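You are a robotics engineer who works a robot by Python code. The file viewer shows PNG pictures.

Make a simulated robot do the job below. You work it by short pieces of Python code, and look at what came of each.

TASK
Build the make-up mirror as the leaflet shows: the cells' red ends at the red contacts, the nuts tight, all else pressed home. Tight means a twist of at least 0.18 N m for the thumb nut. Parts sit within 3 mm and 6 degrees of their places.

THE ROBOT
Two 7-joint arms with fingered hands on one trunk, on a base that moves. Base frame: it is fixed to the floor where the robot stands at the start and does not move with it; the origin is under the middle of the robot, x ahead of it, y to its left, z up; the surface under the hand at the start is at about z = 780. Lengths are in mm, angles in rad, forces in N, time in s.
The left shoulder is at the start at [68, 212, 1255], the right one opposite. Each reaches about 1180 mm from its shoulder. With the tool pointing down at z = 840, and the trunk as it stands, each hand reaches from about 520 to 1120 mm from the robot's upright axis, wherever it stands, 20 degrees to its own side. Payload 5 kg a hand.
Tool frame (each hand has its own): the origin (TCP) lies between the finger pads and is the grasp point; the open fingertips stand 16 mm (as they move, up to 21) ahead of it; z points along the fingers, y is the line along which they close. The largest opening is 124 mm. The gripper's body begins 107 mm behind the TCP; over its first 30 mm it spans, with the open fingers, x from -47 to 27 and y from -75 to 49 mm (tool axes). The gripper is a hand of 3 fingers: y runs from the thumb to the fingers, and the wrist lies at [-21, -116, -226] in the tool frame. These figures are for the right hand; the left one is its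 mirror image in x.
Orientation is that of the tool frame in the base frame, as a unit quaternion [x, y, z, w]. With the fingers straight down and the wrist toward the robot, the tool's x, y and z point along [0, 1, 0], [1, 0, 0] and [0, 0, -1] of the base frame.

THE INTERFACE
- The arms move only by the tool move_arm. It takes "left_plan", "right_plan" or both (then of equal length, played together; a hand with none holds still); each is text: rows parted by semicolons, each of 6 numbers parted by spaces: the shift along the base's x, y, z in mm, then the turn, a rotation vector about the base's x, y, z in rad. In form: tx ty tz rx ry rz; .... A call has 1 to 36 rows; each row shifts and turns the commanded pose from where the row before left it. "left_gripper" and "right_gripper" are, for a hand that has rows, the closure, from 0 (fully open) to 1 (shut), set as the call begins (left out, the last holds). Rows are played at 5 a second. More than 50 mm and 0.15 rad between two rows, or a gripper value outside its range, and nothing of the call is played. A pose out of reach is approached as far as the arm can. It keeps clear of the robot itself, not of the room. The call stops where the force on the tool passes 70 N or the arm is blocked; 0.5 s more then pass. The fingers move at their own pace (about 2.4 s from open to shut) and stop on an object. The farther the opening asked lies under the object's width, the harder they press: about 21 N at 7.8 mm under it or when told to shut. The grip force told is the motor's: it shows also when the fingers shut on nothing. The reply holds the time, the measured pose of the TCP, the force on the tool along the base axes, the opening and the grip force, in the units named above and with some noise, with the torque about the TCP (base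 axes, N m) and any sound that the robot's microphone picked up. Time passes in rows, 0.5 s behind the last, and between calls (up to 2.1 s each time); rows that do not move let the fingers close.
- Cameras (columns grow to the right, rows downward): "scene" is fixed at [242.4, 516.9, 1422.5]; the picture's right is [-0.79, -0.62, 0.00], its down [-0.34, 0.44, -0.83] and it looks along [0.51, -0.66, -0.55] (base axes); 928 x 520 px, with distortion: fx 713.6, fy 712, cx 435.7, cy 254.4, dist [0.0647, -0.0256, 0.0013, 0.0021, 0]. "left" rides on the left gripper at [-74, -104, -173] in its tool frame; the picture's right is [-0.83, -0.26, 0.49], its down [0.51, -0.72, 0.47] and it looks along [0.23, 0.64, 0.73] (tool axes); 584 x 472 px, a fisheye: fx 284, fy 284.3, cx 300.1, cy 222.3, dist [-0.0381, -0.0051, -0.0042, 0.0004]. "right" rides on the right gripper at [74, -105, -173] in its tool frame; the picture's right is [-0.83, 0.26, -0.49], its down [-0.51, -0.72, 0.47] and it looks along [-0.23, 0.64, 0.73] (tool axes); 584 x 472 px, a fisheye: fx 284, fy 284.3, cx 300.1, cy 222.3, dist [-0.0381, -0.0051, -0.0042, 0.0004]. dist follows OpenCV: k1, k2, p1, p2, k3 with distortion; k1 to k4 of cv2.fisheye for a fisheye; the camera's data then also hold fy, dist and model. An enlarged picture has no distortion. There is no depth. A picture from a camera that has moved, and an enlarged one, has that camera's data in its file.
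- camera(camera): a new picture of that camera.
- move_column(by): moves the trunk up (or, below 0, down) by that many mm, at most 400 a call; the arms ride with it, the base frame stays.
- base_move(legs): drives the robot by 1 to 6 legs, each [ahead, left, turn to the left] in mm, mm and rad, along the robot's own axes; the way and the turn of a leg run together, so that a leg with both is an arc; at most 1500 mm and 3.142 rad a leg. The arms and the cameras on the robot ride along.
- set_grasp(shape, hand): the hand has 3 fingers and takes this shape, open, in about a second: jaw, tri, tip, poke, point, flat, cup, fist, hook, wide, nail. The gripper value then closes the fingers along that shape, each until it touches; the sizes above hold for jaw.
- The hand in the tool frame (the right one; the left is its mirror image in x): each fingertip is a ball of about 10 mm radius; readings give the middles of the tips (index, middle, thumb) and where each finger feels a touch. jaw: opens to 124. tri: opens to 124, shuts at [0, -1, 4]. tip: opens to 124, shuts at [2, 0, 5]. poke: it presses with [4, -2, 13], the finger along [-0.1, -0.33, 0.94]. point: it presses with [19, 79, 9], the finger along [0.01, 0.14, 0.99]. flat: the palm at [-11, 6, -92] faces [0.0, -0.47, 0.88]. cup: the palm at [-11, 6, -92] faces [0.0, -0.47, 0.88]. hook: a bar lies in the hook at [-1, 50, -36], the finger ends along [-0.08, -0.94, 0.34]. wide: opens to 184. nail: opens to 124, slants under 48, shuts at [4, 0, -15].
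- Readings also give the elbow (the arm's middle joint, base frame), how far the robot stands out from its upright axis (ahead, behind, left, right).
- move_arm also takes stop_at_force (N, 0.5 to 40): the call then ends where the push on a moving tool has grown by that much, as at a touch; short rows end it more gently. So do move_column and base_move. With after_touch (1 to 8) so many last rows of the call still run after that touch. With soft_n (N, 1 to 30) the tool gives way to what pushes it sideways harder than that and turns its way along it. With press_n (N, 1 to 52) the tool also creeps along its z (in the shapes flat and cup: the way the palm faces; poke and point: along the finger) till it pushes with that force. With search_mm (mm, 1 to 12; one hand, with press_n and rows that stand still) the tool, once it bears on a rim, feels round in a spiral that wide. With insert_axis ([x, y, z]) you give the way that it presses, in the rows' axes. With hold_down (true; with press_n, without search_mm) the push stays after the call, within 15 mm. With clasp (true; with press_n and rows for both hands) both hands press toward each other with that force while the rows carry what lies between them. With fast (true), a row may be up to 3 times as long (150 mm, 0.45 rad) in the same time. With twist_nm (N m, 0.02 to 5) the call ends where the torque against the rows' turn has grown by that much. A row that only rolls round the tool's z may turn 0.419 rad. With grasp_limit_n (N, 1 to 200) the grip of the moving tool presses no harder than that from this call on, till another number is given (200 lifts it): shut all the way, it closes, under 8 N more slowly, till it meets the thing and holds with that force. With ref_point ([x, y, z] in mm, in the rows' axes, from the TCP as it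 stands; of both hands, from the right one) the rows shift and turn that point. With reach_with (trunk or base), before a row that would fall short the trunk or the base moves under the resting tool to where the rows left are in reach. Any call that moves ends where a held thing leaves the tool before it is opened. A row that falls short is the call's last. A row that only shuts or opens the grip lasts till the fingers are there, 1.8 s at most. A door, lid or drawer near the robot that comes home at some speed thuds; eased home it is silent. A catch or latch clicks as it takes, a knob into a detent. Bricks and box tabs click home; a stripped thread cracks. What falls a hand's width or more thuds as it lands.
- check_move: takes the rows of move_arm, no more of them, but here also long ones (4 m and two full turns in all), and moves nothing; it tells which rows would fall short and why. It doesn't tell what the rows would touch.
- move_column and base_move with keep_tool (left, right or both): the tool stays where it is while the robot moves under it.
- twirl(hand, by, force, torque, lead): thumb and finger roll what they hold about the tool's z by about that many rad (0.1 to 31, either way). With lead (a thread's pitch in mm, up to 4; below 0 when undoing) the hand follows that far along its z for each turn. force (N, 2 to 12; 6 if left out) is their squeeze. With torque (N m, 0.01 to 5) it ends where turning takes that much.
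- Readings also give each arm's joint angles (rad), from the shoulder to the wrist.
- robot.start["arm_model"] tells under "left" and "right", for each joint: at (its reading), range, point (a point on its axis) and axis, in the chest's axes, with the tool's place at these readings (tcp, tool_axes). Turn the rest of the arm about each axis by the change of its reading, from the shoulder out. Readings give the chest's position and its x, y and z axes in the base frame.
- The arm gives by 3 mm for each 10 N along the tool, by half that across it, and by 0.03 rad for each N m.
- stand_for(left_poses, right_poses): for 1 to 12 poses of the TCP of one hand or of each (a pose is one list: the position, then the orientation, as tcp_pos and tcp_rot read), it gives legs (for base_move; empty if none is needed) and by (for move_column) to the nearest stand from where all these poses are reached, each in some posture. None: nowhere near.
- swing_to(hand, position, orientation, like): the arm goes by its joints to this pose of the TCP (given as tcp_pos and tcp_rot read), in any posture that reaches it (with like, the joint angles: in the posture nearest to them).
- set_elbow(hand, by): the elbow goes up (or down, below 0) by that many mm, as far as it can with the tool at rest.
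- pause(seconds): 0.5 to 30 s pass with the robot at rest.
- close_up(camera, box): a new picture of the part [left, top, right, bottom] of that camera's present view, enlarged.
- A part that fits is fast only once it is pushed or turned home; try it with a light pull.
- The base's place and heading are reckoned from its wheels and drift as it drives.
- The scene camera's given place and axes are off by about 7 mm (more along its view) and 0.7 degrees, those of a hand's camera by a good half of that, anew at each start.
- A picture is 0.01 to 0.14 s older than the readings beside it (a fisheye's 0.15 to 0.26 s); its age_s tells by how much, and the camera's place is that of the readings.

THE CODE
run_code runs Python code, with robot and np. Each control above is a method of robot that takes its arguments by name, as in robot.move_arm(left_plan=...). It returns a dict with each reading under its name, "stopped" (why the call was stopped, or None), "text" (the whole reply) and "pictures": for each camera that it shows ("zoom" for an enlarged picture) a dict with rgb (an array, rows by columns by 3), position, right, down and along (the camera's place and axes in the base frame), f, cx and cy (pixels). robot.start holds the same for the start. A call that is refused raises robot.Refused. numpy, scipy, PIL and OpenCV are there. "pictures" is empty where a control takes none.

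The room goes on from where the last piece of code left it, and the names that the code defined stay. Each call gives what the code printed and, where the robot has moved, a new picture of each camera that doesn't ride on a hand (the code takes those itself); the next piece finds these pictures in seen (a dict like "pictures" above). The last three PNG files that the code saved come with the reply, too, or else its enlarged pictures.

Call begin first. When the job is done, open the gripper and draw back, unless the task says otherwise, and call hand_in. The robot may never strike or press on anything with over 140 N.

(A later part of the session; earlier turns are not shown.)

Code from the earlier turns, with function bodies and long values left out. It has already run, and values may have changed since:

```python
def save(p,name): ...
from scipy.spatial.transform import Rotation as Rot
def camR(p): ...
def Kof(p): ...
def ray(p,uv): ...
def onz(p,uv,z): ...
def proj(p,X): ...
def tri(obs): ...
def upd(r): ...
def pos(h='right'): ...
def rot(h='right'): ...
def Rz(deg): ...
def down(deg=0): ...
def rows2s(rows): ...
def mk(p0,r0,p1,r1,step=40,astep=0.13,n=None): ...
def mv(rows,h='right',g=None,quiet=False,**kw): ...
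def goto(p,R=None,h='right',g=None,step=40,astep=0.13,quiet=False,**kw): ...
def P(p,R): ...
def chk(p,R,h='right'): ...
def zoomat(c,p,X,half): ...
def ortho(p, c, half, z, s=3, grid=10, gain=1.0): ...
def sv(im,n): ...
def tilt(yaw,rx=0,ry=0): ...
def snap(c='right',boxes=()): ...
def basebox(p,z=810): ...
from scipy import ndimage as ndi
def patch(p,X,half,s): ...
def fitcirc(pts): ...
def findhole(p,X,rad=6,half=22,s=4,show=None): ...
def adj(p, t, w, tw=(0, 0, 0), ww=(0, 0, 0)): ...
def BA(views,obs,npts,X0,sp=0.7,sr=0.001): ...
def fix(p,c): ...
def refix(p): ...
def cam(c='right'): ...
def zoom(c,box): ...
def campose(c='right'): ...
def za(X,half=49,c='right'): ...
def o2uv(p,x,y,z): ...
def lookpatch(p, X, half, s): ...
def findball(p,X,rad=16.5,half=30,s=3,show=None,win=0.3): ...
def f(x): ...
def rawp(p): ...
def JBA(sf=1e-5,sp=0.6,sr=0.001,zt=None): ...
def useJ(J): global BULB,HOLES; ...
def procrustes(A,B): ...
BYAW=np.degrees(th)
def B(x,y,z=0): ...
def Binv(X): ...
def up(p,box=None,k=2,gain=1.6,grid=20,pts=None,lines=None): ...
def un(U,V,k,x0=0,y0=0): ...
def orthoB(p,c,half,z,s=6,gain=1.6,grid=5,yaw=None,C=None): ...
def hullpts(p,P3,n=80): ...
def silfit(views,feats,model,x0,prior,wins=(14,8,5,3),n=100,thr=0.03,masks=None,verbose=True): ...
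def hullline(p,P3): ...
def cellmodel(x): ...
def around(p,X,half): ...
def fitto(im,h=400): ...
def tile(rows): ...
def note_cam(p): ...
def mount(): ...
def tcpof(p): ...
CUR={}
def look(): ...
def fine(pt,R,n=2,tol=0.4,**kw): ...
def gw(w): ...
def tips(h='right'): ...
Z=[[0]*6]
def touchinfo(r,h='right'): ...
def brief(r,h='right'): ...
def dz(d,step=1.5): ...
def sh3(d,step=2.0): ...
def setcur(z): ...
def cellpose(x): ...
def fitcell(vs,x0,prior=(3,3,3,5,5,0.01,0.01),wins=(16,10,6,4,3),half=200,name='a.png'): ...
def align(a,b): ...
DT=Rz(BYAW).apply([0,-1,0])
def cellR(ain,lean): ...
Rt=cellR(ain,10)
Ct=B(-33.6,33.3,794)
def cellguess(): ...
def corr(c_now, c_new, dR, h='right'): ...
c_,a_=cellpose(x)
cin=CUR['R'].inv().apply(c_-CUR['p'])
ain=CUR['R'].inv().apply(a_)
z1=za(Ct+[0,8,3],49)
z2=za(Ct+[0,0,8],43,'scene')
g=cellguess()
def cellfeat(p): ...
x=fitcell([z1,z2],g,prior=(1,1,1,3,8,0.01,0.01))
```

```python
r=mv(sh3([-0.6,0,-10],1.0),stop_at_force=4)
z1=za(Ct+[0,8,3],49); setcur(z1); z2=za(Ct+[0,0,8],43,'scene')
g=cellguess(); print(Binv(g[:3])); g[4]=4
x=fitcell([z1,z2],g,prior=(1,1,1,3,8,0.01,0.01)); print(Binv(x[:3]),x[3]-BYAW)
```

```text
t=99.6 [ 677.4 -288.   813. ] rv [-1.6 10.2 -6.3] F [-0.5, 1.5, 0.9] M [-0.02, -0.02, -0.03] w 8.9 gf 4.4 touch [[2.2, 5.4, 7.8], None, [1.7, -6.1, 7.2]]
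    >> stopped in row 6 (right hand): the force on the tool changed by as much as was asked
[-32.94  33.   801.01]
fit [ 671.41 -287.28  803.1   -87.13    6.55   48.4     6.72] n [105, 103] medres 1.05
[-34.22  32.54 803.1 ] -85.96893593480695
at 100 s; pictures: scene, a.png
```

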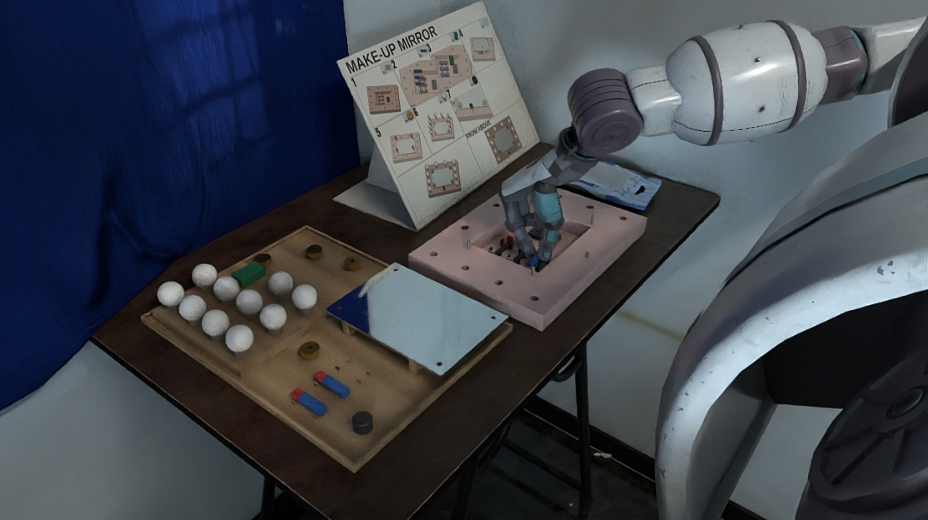

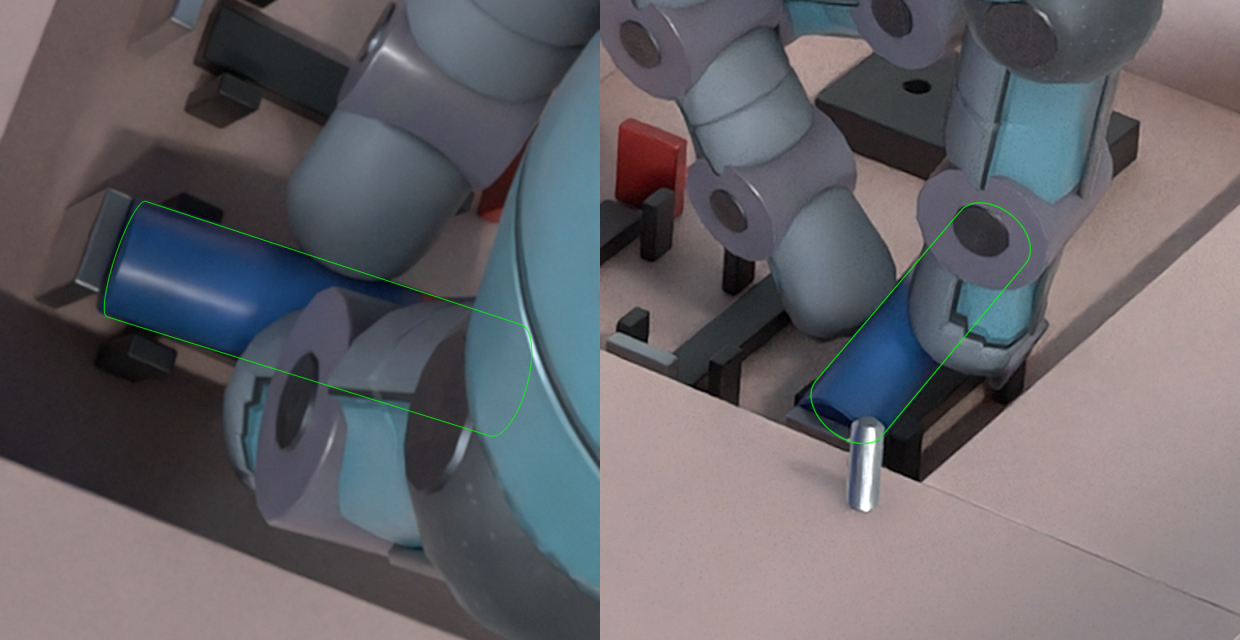

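```python
r=mv(sh3(-DT*2.5,0.4)+Z,stop_at_force=3.5)
r=mv(Z*3)
r=mv(sh3([0,0,-7],0.7),stop_at_force=5)
r=mv(Z*3)
z1=za(Ct+[0,8,3],49); setcur(z1); z2=za(Ct+[0,0,8],43,'scene')
g=cellguess(); print(Binv(g[:3])); 
g[4]=0
sv(tile([[fitto(up(p,around(p,Ct,200 if p['cam']=='scene' else 260),2,grid=0,lines=[hullline(p,cellmodel([*Ct,BYAW-90,0,48.4,6.9]))]),700) for p in (z1,z2)]]),'a.png')
```

```text
t=101.3 [ 675.9 -286.1  813.8] rv [-1.7 10.1 -6.3] F [-2.0, -1.4, 1.8] M [0.0, -0.02, 0.0] w 8.1 gf 4.6 touch [[1.3, 5.8, 8.9], None, [-0.1, -5.0, 8.3]]
t=102.0 [ 676.1 -285.6  813.9] rv [-1.6 10.2 -6.3] F [-2.1, -1.6, 2.3] M [-0.03, 0.01, -0.01] w 8.0 gf 4.6 touch [[1.5, 5.9, 9.7], None, [-0.1, -5.7, 7.4]]
t=103.7 [ 676.1 -285.7  814.8] rv [-1.6 10.1 -6.3] F [-1.0, -0.4, 3.0] M [-0.02, 0.02, 0.02] w 8.0 gf 5.2 touch [[3.0, 6.0, 9.2], None, [-0.1, -5.8, 8.8]]
    >> stopped in row 6 (right hand): the force on the tool changed by as much as was asked
t=104.3 [ 676.2 -285.8  814.7] rv [-1.6 10.2 -6.3] F [-1.1, -0.7, 2.6] M [-0.02, -0.03, 0.01] w 8.0 gf 5.6 touch [[2.1, 5.0, 9.0], None, [-0.1, -6.4, 9.9]]
[-32.69  36.03 803.52]
at 104 s; pictures: scene, a.png
```

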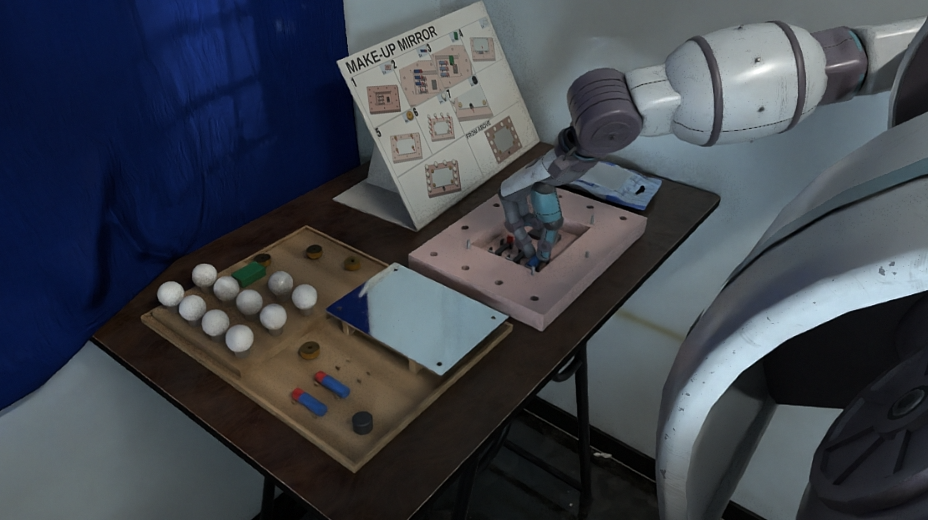

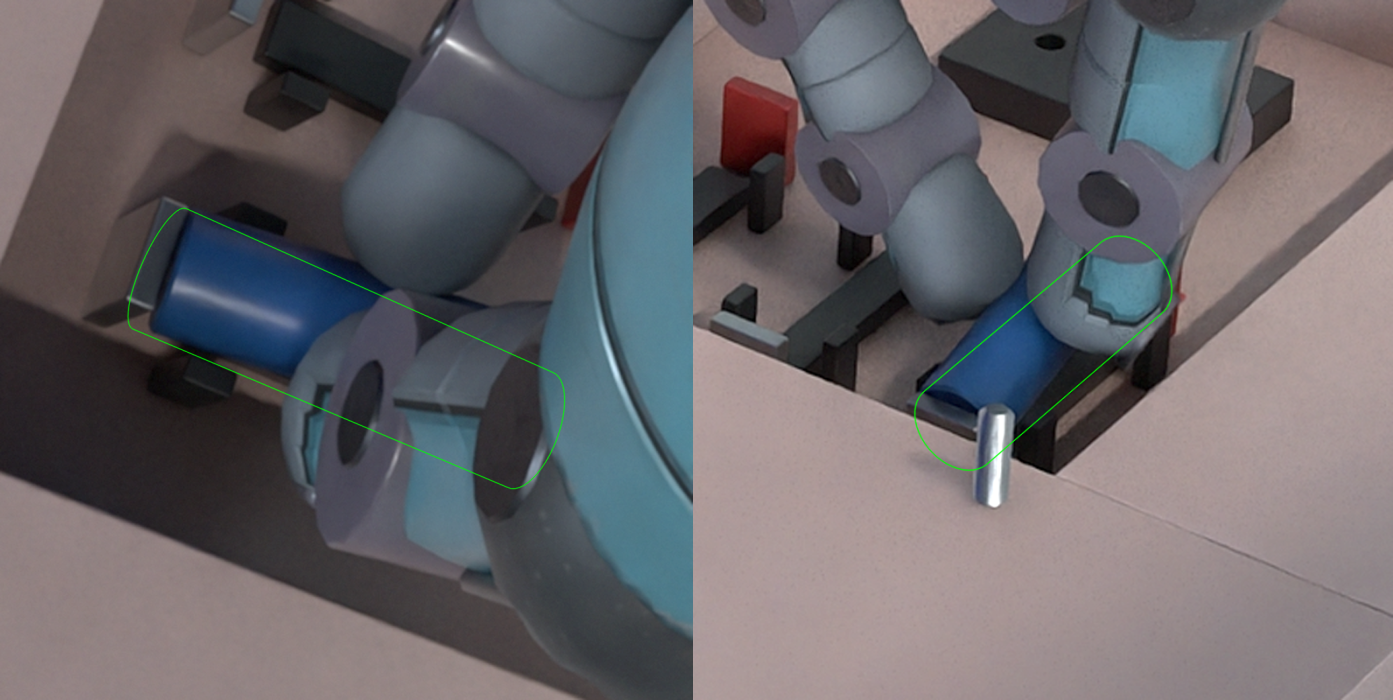

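```python
r=mv(sh3(DT*2+[0,0,3],1)+dz(10,2)+Z)
z1=za(Ct+[0,8,14],49); setcur(z1); z2=za(Ct+[0,0,18],43,'scene')
g=cellguess(); print(Binv(g[:3])); g[4]=16
x=fitcell([z1,z2],g,prior=(2,2,2,4,8,0.01,0.01)); print(Binv(x[:3]),x[3]-BYAW)
```

```text
t=106.3 [ 677.1 -286.8  822.6] rv [-1.6 10.2 -6.3] F [0.5, -0.1, 0.1] M [0.0, -0.01, -0.01] w 0.2 gf 5.4 touch None
    >> stopped in row 8 (right hand): the held thing left the tool; the commanded pose is now the measured one
[-32.71  32.62 808.87]
fit [ 671.53 -292.68  803.33  -88.33    7.59   48.4     6.71] n [54, 100] medres 0.71
[-33.98  27.14 803.33] -87.16323678544016
at 106 s; pictures: scene, a.png
```

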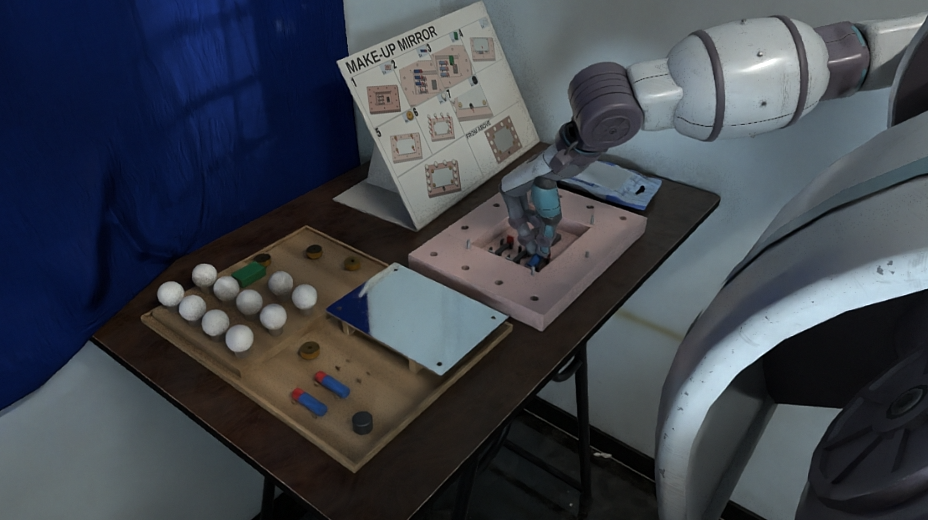

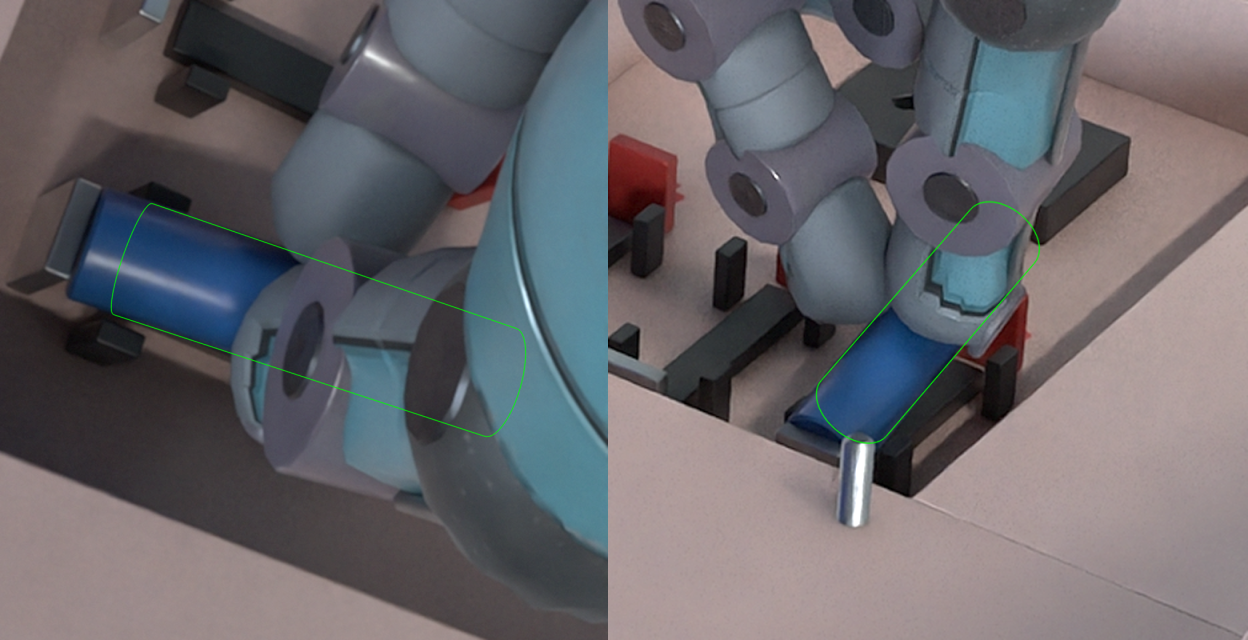

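```python
r=mv(dz(50,10),quiet=True)
r=goto([760,-365,880],tilt(0)); mv(Z*2,quiet=True)
z1=za(Ct,49); setcur(z1); z2=za(Ct+[0,0,5],43,'scene')
x=fitcell([z1,z2],[*(Ct+[0,0,6]),BYAW-90,13,48.4,6.9],prior=(2,2,2,4,8,0.01,0.01),half=150); print(Binv(x[:3]),x[3]-BYAW)
```

```text
t=108.8 [ 766.5 -367.6  878.8] rv [0.2 0.2 0. ] F [0.8, 0.2, 0.9] M [0.0, 0.01, 0.0] w 0.2 gf 12.4 touch None
fit [ 672.22 -286.92  800.4   -90.93   10.4    48.4     6.88] n [190, 151] medres 0.77
[-33.41  32.91 800.4 ] -89.76385448006997
at 109 s; pictures: scene, a.png
```

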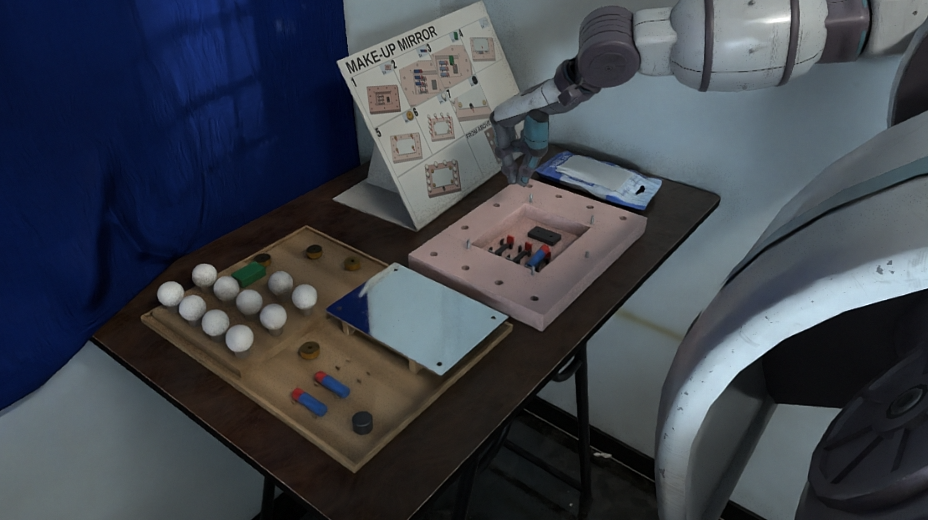

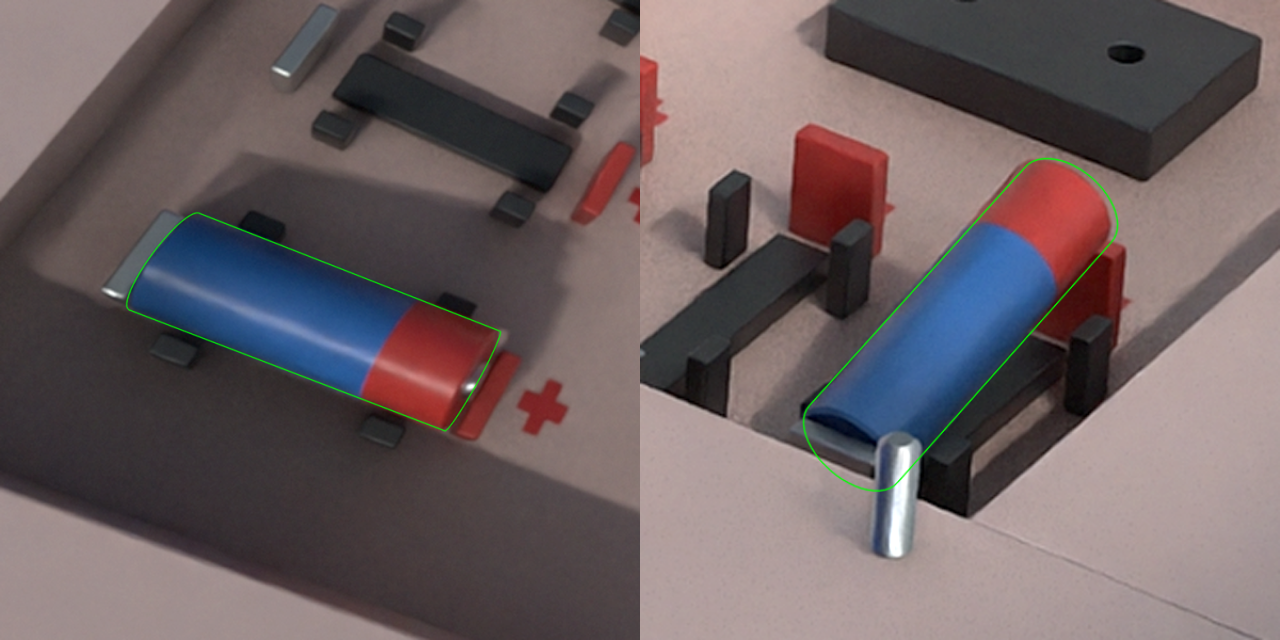

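```python
Rp=cellR([-0.99,0.12,0.0],8)
Pp=B(-33.5,21,803)-Rp.apply([2.2,-1.5,19.5])
goto(Pp+[0,0,40],Rp,quiet=True); goto(Pp+[0,0,7],Rp,step=10,quiet=True); mv(Z*2,quiet=True)
p=fine(Pp+[0,0,7],Rp,n=1,tol=0.8)
r=mv(dz(-14,1.0),stop_at_force=4,grasp_limit_n=15)
r=mv(Z*8,press_n=10,insert_axis=[0,0.25,-1])
z2=za(Ct+[0,0,5],43,'scene'); save(z2,'a.png')
```

```text
fine err [-1.2   3.21 -0.1 ] [ 0.17 -0.25  0.06]
  fine end [ 0.8  -0.39 -0.94] [-0.08  0.1   0.13]
t=115.0 [ 674.5 -299.9  824.4] rv [ 0.1  7.9 -8.2] F [0.4, -0.7, 1.3] M [0.0, -0.01, -0.01] w 0.2 gf 15.3 touch None
    >> stopped in row 10 (right hand): the force on the tool changed by as much as was asked
t=117.0 [ 674.5 -298.   821.5] rv [-0.2  7.6 -8. ] F [2.9, -1.1, 10.1] M [-0.02, -0.07, 0.02] w 0.2 gf 4.6 touch [[1.7, 2.5, 9.4], None, None]
at 117 s; pictures: scene, a.png
```

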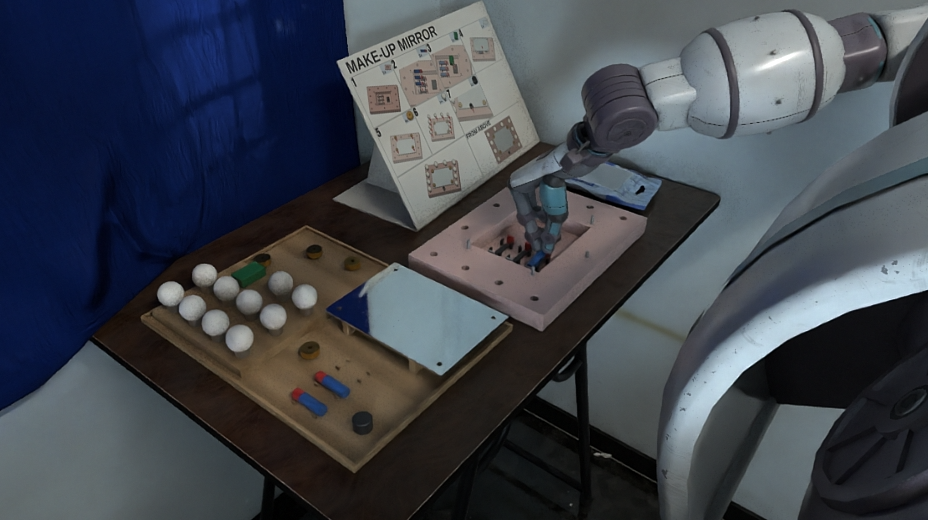

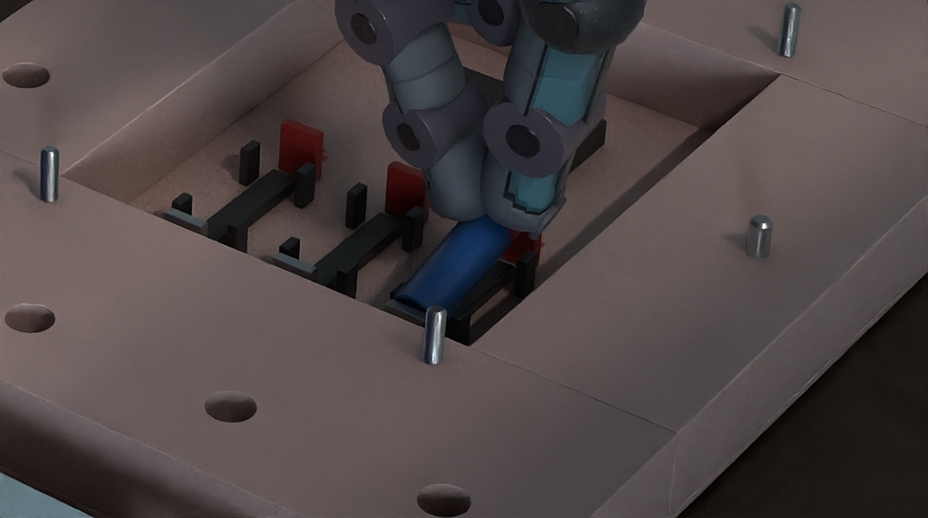

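```python
r=mv([[-0.2,0.4,0,0,0,0]]*5+Z*6,press_n=20,insert_axis=[0,0.3,-1])
z2=za(Ct+[0,0,5],43,'scene'); save(z2,'a.png')
```

```text
t=119.3 [ 675.7 -295.6  821.4] rv [-0.4  7.2 -8.3] F [3.5, -6.1, 20.0] M [-0.07, 0.0, -0.02] w 0.2 gf 4.9 touch [[2.1, 2.2, 9.1], None, None]
at 119 s; pictures: scene, a.png
```

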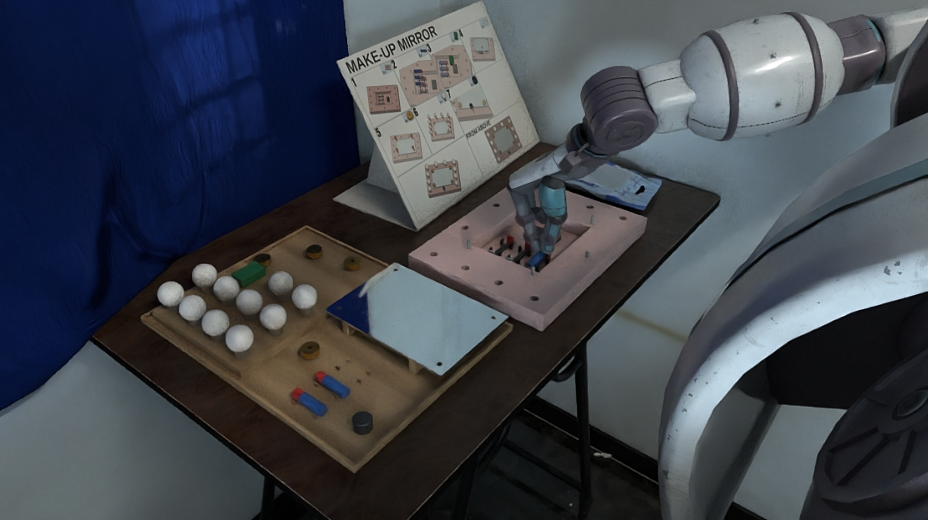

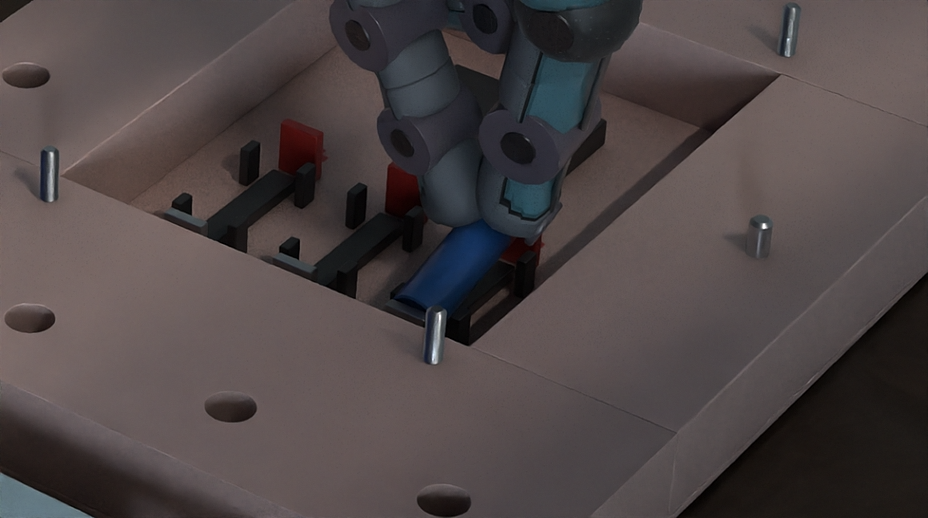

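```python
r=mv(dz(35,6)+Z,g=gw(22))
def cellR2(ain,axis,lean,yaw0=-7):
    R=down(yaw0); R=align(R.apply(ain),axis)*R
    return Rot.from_rotvec(-np.array(axis)*np.radians(lean))*R
c_,a_=cellpose(x); AIN0=np.array([-0.993,0.12,0.0])
Rg=cellR2(AIN0,a_,20); Pg=c_-Rg.apply([2,-1,4.5+4.5]); zt=Rg.apply([0,0,1]); print(Pg,zt)
goto(Pg-zt*22,Rg,step=10,astep=0.06,quiet=True); mv(Z*2,quiet=True)
p=fine(Pg-zt*22,Rg,n=1,tol=0.6); print(tips())
r=mv(sh3(Pg-CUR['p'],1.5)+Z,stop_at_force=3)
z1=za(c_,49); setcur(z1); print(Pg-CUR['p']); z2=za(c_+[0,0,8],43,'scene')
sv(tile([[up(z1,None,1,grid=0),fitto(up(z2,None,1,grid=0),584)]]),'a.png')
```

```text
t=121.1 [ 671.7 -293.1  846. ] rv [-0.2  7.8 -8.1] F [0.5, 0.0, -0.4] M [-0.02, 0.0, 0.0] w 24.3 gf 0.1 touch None
[ 675.99 -287.57  808.85] [-0.34 -0.16 -0.92]
  fine err [-2.68  1.35 -1.18] [-0.29  0.04 -0.25]
  fine end [1.9  1.29 2.12] [ 0.38 -0.13 -0.26]
[[  1.3  20.8   4.9]
 [-12.8  -4.6 -56.7]
 [ -0.1 -22.1   3.1]]
t=126.5 [ 678.4 -286.3  810.3] rv [-11.8  19.3  -9.2] F [0.8, -1.0, 0.1] M [0.01, -0.01, 0.0] w 24.3 gf 0.1 touch None
[-1.37 -0.21 -1.13]
at 127 s; pictures: scene, a.png
```

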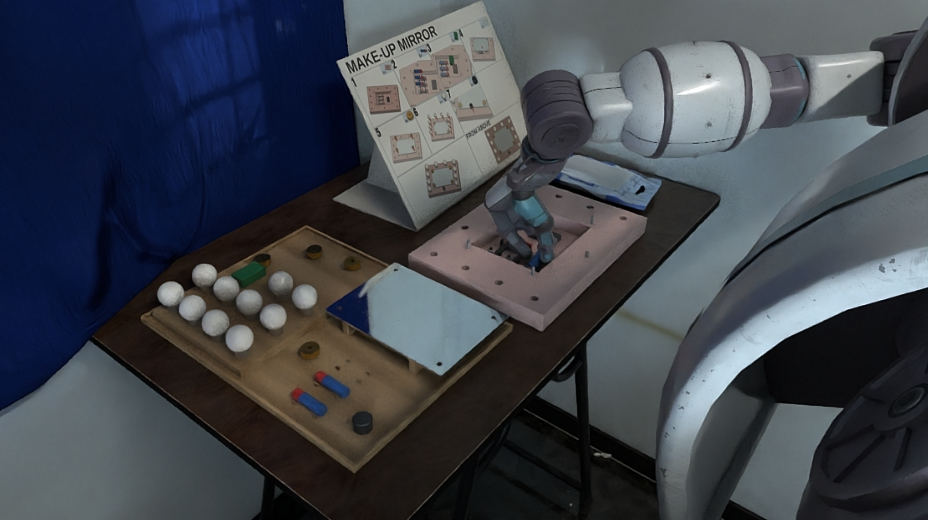

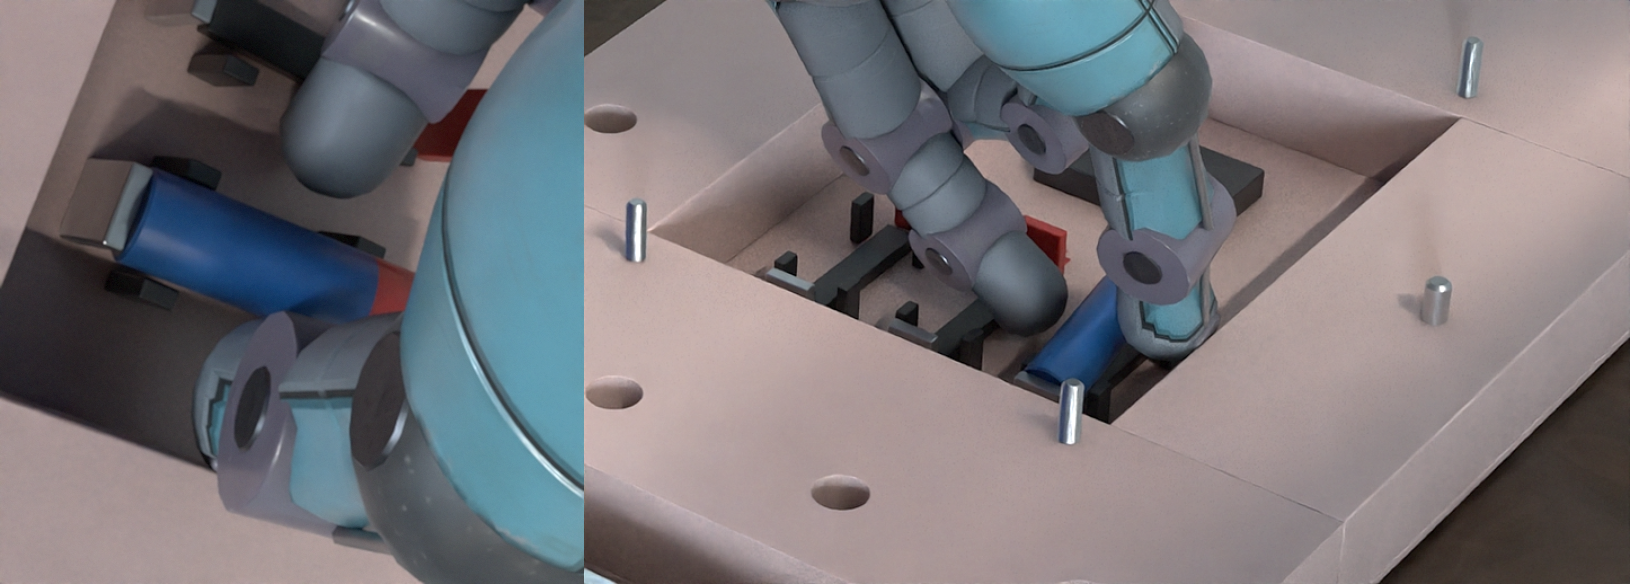

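```python
r=mv(sh3(Pg-CUR['p']+zt*1.2,0.8)+Z,stop_at_force=3)
r=mv(Z*6,g=1.0,grasp_limit_n=10); print(tips())
upv=np.cross(a_,np.cross([0,0,1],a_)); upv/=np.linalg.norm(upv)
r=mv(sh3(upv*14,1.5)+Z*2); print(tips())
z1=za(c_+upv*10,49); setcur(z1); z2=za(c_+upv*16,43,'scene')
cin=np.array([2,-1,8.]); ain=AIN0
g=cellguess(); print(Binv(g[:3]))
x=fitcell([z1,z2],g,prior=(2,2,2,4,8,0.01,0.01)); print(Binv(x[:3]),x[3]-BYAW)
```

```text
t=127.9 [ 676.7 -287.   808.6] rv [-11.8  19.3  -9.2] F [-0.6, 0.2, 0.1] M [0.0, 0.01, 0.03] w 20.2 gf 6.1 touch [[2.1, 6.7, 5.7], None, [1.1, -6.7, 6.2]]
    >> stopped in row 4 (right hand): the force on the tool changed by as much as was asked
t=129.5 [ 676.4 -286.3  809.5] rv [-11.8  19.3  -9.2] F [-1.0, 0.9, 0.7] M [0.02, 0.02, 0.01] w 14.3 gf 4.2 touch [[2.3, 7.1, 7.2], None, [1.0, -7.0, 5.8]]
[[  2.7  14.    4.7]
 [-11.9  -3.9 -67.6]
 [  0.5 -15.3   3.1]]
t=131.3 [ 677.3 -284.   817.4] rv [-11.7  19.2  -9.5] F [2.3, 0.0, 1.4] M [-0.06, -0.04, 0.01] w 8.5 gf 5.3 touch [[3.2, 6.3, 10.0], None, None]
    >> stopped in row 7 (right hand): the held thing left the tool; the commanded pose is now the measured one
[[  3.7  10.6   3.8]
 [-11.7  -3.8 -67. ]
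 [  1.2  -9.4   2.3]]
[-31.51  35.3  809.56]
fit [ 671.37 -282.92  810.25  -91.46   14.03   48.4     6.73] n [75, 34] medres 0.97
[-34.34  36.89 810.25] -90.29856107507614
at 132 s; pictures: scene, a.png
```

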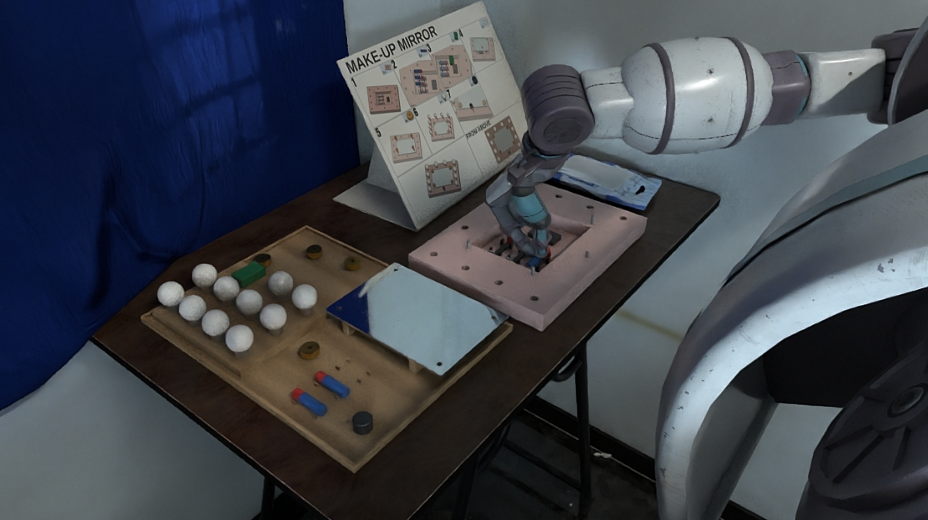

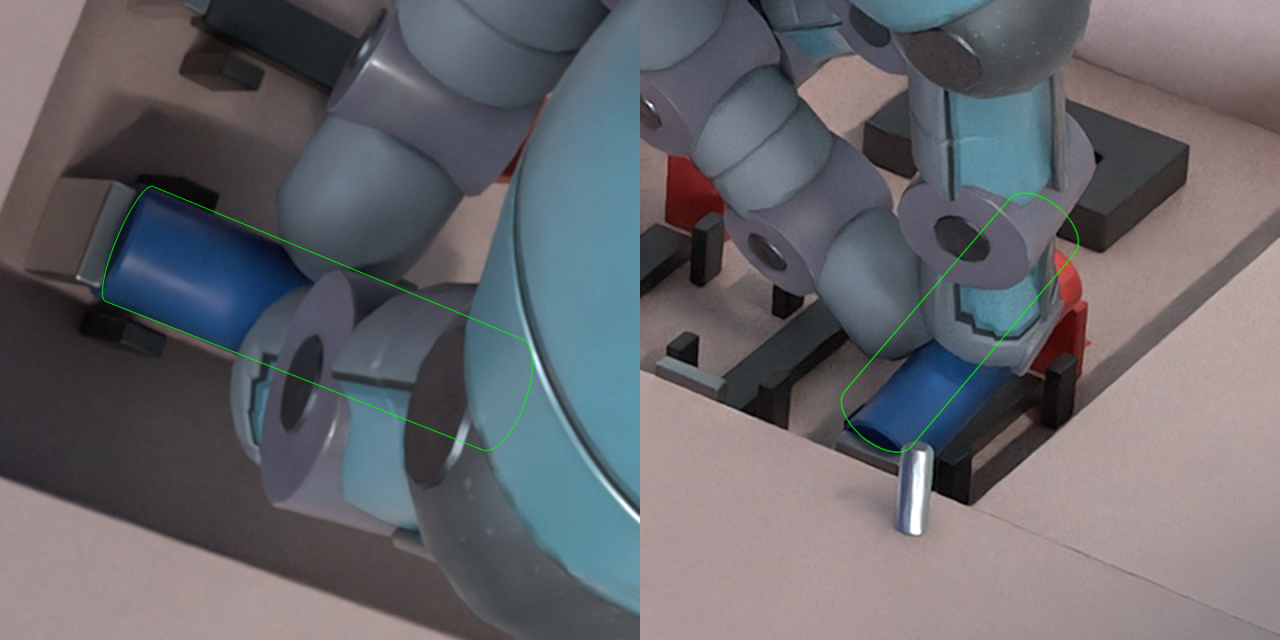

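```python
r=mv(Z*3,g=gw(20)); print(tips())
r=mv(dz(60,10),quiet=True)
r=goto([740,-420,850],tilt(10)); mv(Z*2,quiet=True)
z1=za(B(-33.5,20,800),40); setcur(z1); print(z1['position'],z1['f'])
r=goto([740,-365,845],tilt(0)); mv(Z*2,quiet=True)
z2=za(B(-33.5,30,800),45)
sv(tile([[up(z1,None,1.4,grid=0),up(z2,None,1.4,grid=0)]]),'a.png')
```

```text
t=135.1 [ 676.  -283.5  817.1] rv [-11.7  19.4  -9.5] F [-0.7, -0.6, 0.1] M [0.03, -0.01, -0.02] w 20.2 gf 0.1 touch None
[[  1.6  20.    4.7]
 [-12.8  -4.1 -57. ]
 [  0.4 -21.3   3.9]]
t=138.0 [ 742.1 -420.6  848.9] rv [-0.1  0.4 10.1] F [0.3, 0.6, 0.2] M [0.04, -0.01, 0.02] w 19.5 gf 0.0 touch None
[ 623.22 -365.56 1028.27] 1108.5
t=139.3 [ 741.3 -364.9  847.7] rv [-0.5 -0.3 -0.3] F [-0.1, 0.8, 0.4] M [0.01, 0.02, 0.0] w 19.5 gf 0.1 touch None
at 140 s; pictures: scene, a.png
```

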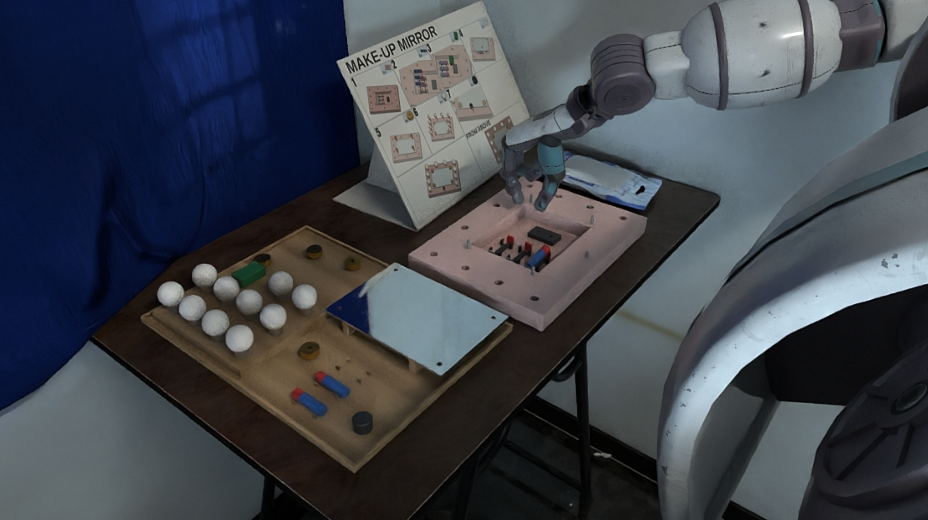

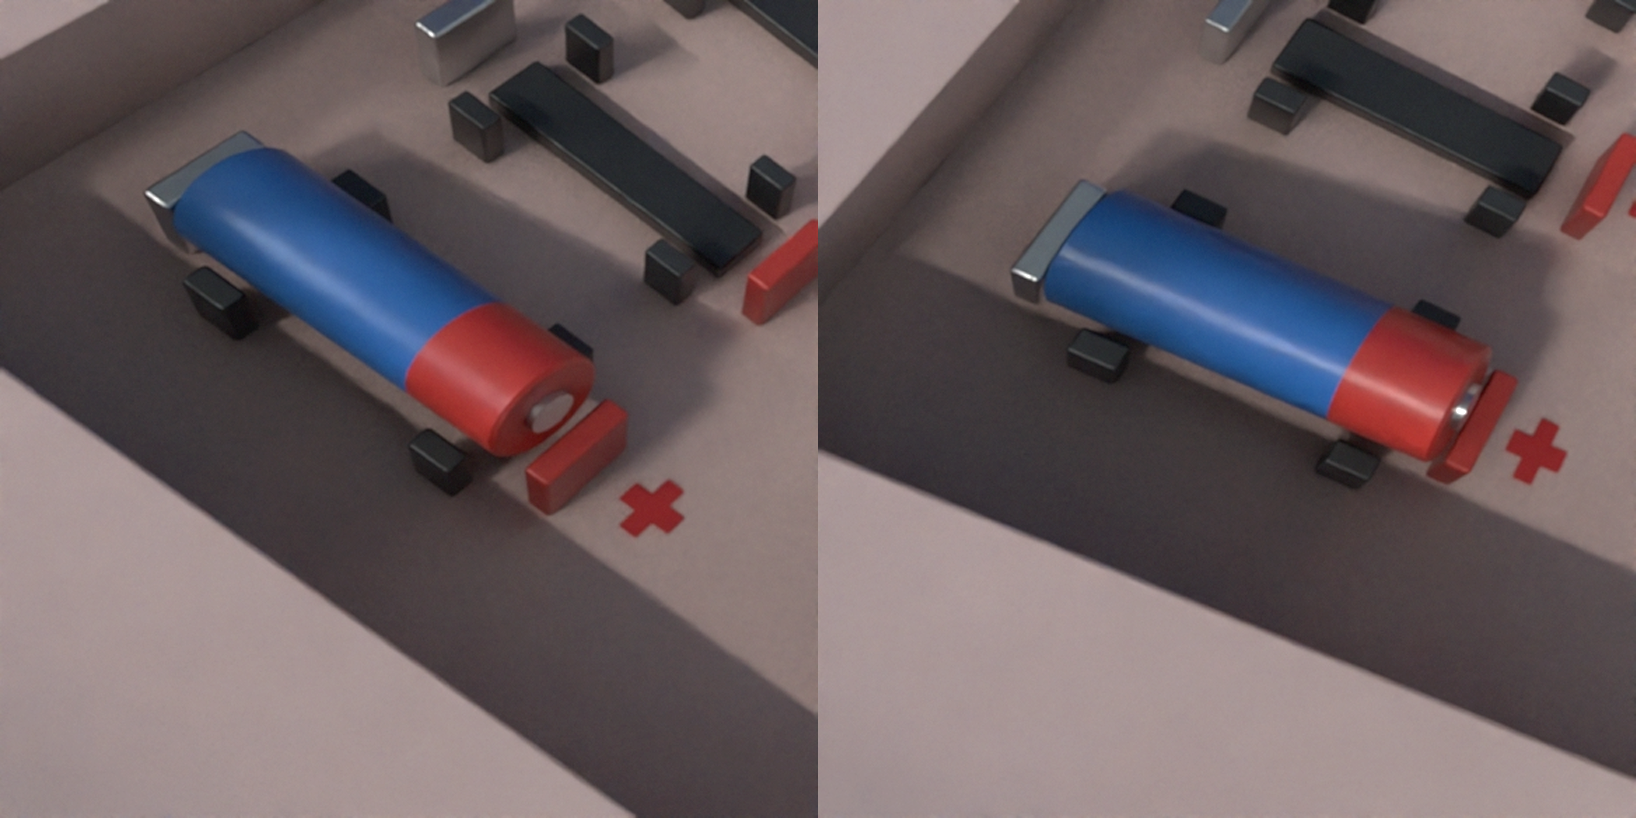

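```python
Rp=cellR([-0.99,0.12,0.0],3)
Pp=B(-33.5,33,800.4)-Rp.apply([2.2,-1.5,19.5])
goto(Pp+[0,0,30],Rp,g=1.0,quiet=True,grasp_limit_n=200); mv(Z*3,quiet=True); goto(Pp+[0,0,7],Rp,step=10,quiet=True); mv(Z*3,quiet=True)
p=fine(Pp+[0,0,7],Rp,n=1,tol=1.0); print(tips())
r=mv(dz(-14,1.0),stop_at_force=4)
for F_ in (8,15,22,30):
    r=mv(Z*6,press_n=F_,insert_axis=[0,0,-1])
    if r['right_tcp_pos'][2]<816: break
z2=za(Ct+[0,0,5],43,'scene'); save(z2,'a.png')
```

```text
fine err [-0.1  -1.4  -0.67] [ 0.1  -0.03  0.3 ]
  fine end [-0.36  0.84 -0.27] [ 0.01 -0.07  0.18]
[[  5.1   4.7   5.1]
 [-13.1  -3.9 -69. ]
 [ -3.7  -6.2   2.6]]
t=148.4 [ 674.7 -287.9  819.8] rv [-0.1  2.8 -8.3] F [-0.1, 0.3, 1.0] M [-0.04, -0.02, 0.02] w 0.1 gf 5.1 touch None
    >> stopped in row 10 (right hand): the force on the tool changed by as much as was asked
t=149.8 [ 675.9 -288.6  819. ] rv [-0.1  2.7 -8.1] F [1.6, 1.1, 8.8] M [-0.01, 0.0, 0.02] w 0.1 gf 4.9 touch None
t=151.2 [ 675.6 -289.8  819.8] rv [-0.2  2.6 -8.3] F [1.2, -1.2, 14.5] M [-0.02, 0.0, -0.02] w 0.1 gf 4.9 touch [None, None, [-1.8, -3.4, 6.3]]
t=152.6 [ 676.2 -289.   818.8] rv [-0.2  2.5 -8.1] F [0.0, -0.9, 23.5] M [-0.01, 0.08, 0.0] w 0.1 gf 5.4 touch [[2.4, -1.3, 7.5], None, [-1.7, -4.2, 8.2]]
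t=154.0 [ 676.2 -288.9  818.5] rv [-0.2  2.4 -8.1] F [0.2, -0.8, 28.9] M [0.03, 0.06, -0.01] w 0.1 gf 5.1 touch [[1.9, -0.3, 8.0], None, [-3.2, -5.6, 8.2]]
at 154 s; pictures: scene, a.png
```

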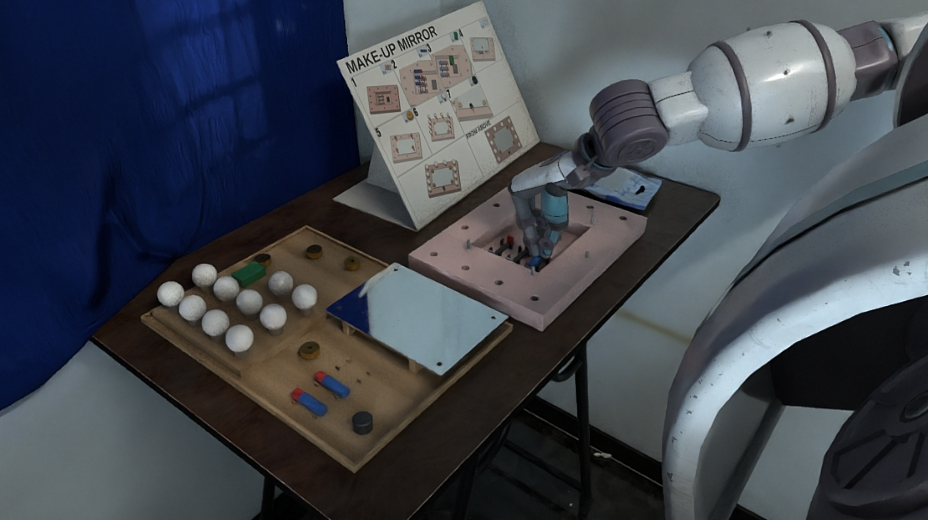

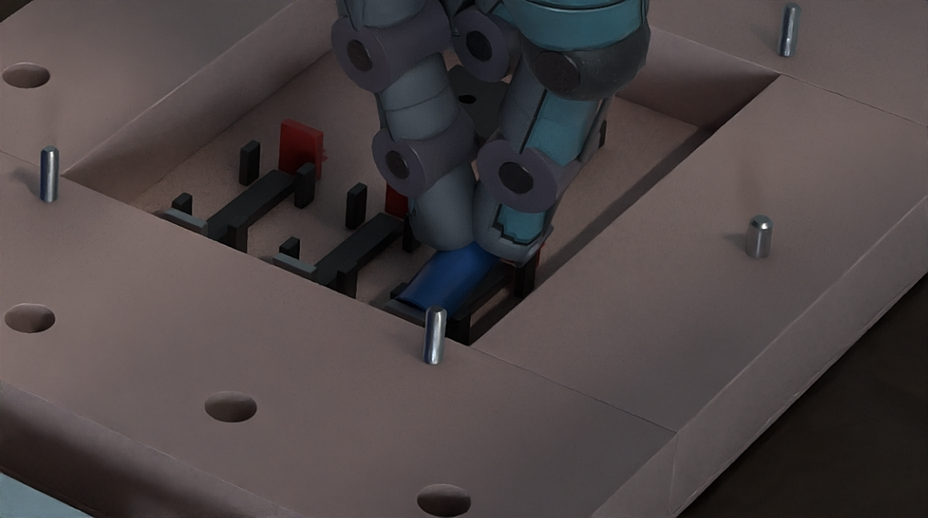

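```python
r=mv(dz(45,8),quiet=True)
r=goto([740,-420,850],tilt(10),g=gw(20),quiet=True); mv(Z*3,quiet=True)
z1=za(B(-33.5,25,800),40); setcur(z1); z2=za(Ct+[0,0,5],43,'scene')
x=fitcell([z1,z2],[*(Ct+[0,0,5]),BYAW-90,10,48.4,6.9],prior=(2,2,2,4,8,0.01,0.01),half=170); print(Binv(x[:3]),x[3]-BYAW)
```

```text
fit [ 674.13 -284.74  795.31  -91.19   10.34   48.4     6.9 ] n [200, 114] medres 0.87
[-31.55  35.13 795.31] -90.03170668280491
at 159 s; pictures: scene, a.png
```

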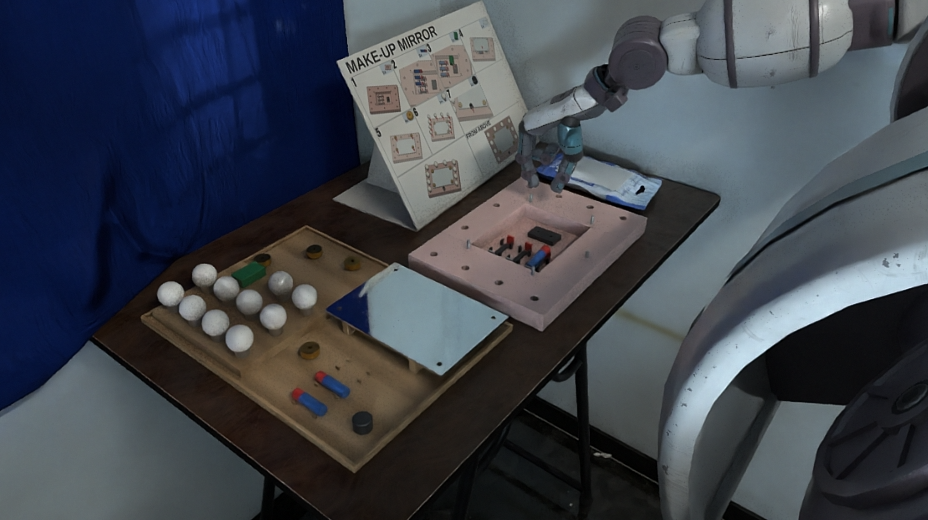

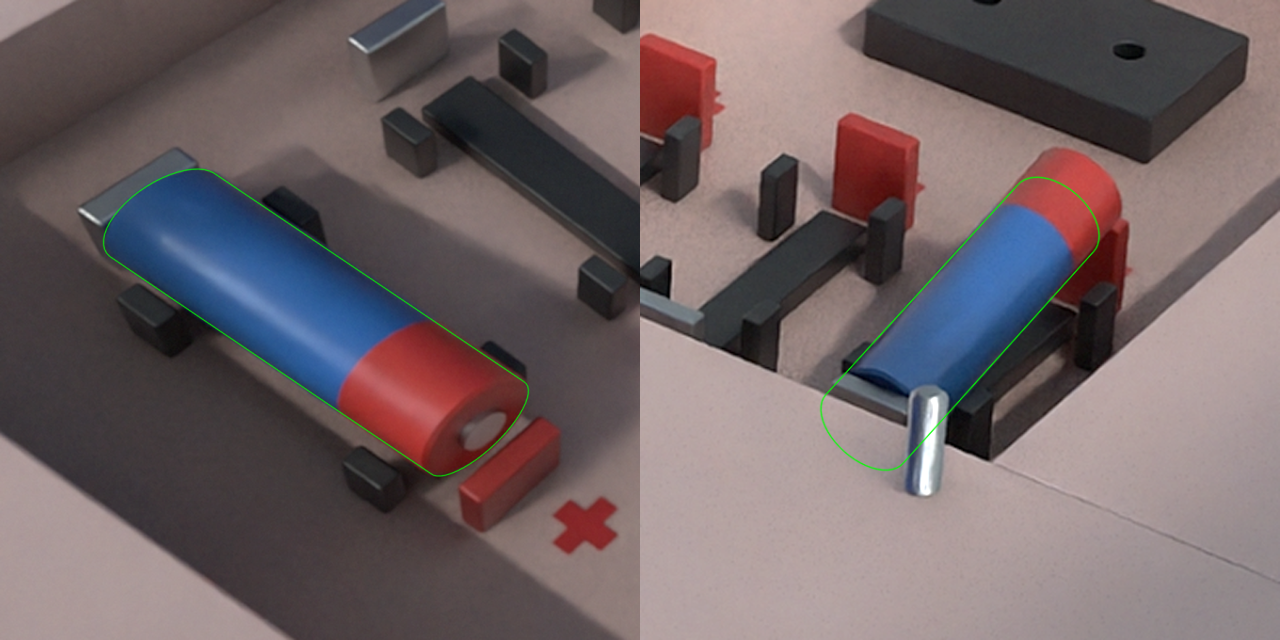

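```python
x=fitcell([z1,z2],[*B(-33.5,33,799.5),BYAW-90,12.5,48.4,6.9],prior=(0.3,0.5,1,1,3,0.01,0.01),wins=(8,5,3,3),half=170); print(Binv(x[:3]),x[3]-BYAW)
def boxl(c,s,yaw=None):
    yaw=BYAW if yaw is None else yaw
    P_=np.array([[i,j,k] for k in (-1,1) for i,j in ((-1,-1),(1,-1),(1,1),(-1,1))])*np.array(s)/2
    P_=Rz(yaw).apply(P_)+c
    return [P_[[0,1,2,3,0,4,5,6,7,4]],P_[[1,5]],P_[[2,6]],P_[[3,7]]]
def holder(xl): 
    L=boxl(B(xl,5.8,790.6),[11.3,3,15.2])+boxl(B(xl,60,790.6),[11.3,3,15.2])+boxl(B(xl,32.9,785),[8.4,39,4])
    for sx in (-1,1):
        for sy in (-1,1): L+=boxl(B(xl+sx*8.7,32.9+sy*15.7,789),[2.5,5.5,12])
    return L
sv(tile([[fitto(up(p,around(p,B(-20,33,795),230 if p['cam']=='scene' else 300),2,grid=0,lines=holder(0.5)+holder(-33.5)[:8]),800) for p in (z1,z2)]]),'b.png')
```

```text
fit [ 674.13 -284.74  795.31  -91.2    10.3    48.4     6.9 ] n [200, 114] medres 0.75
[-31.55  35.13 795.31] -90.03630948062504
at 159 s; pictures: a.png, b.png
```

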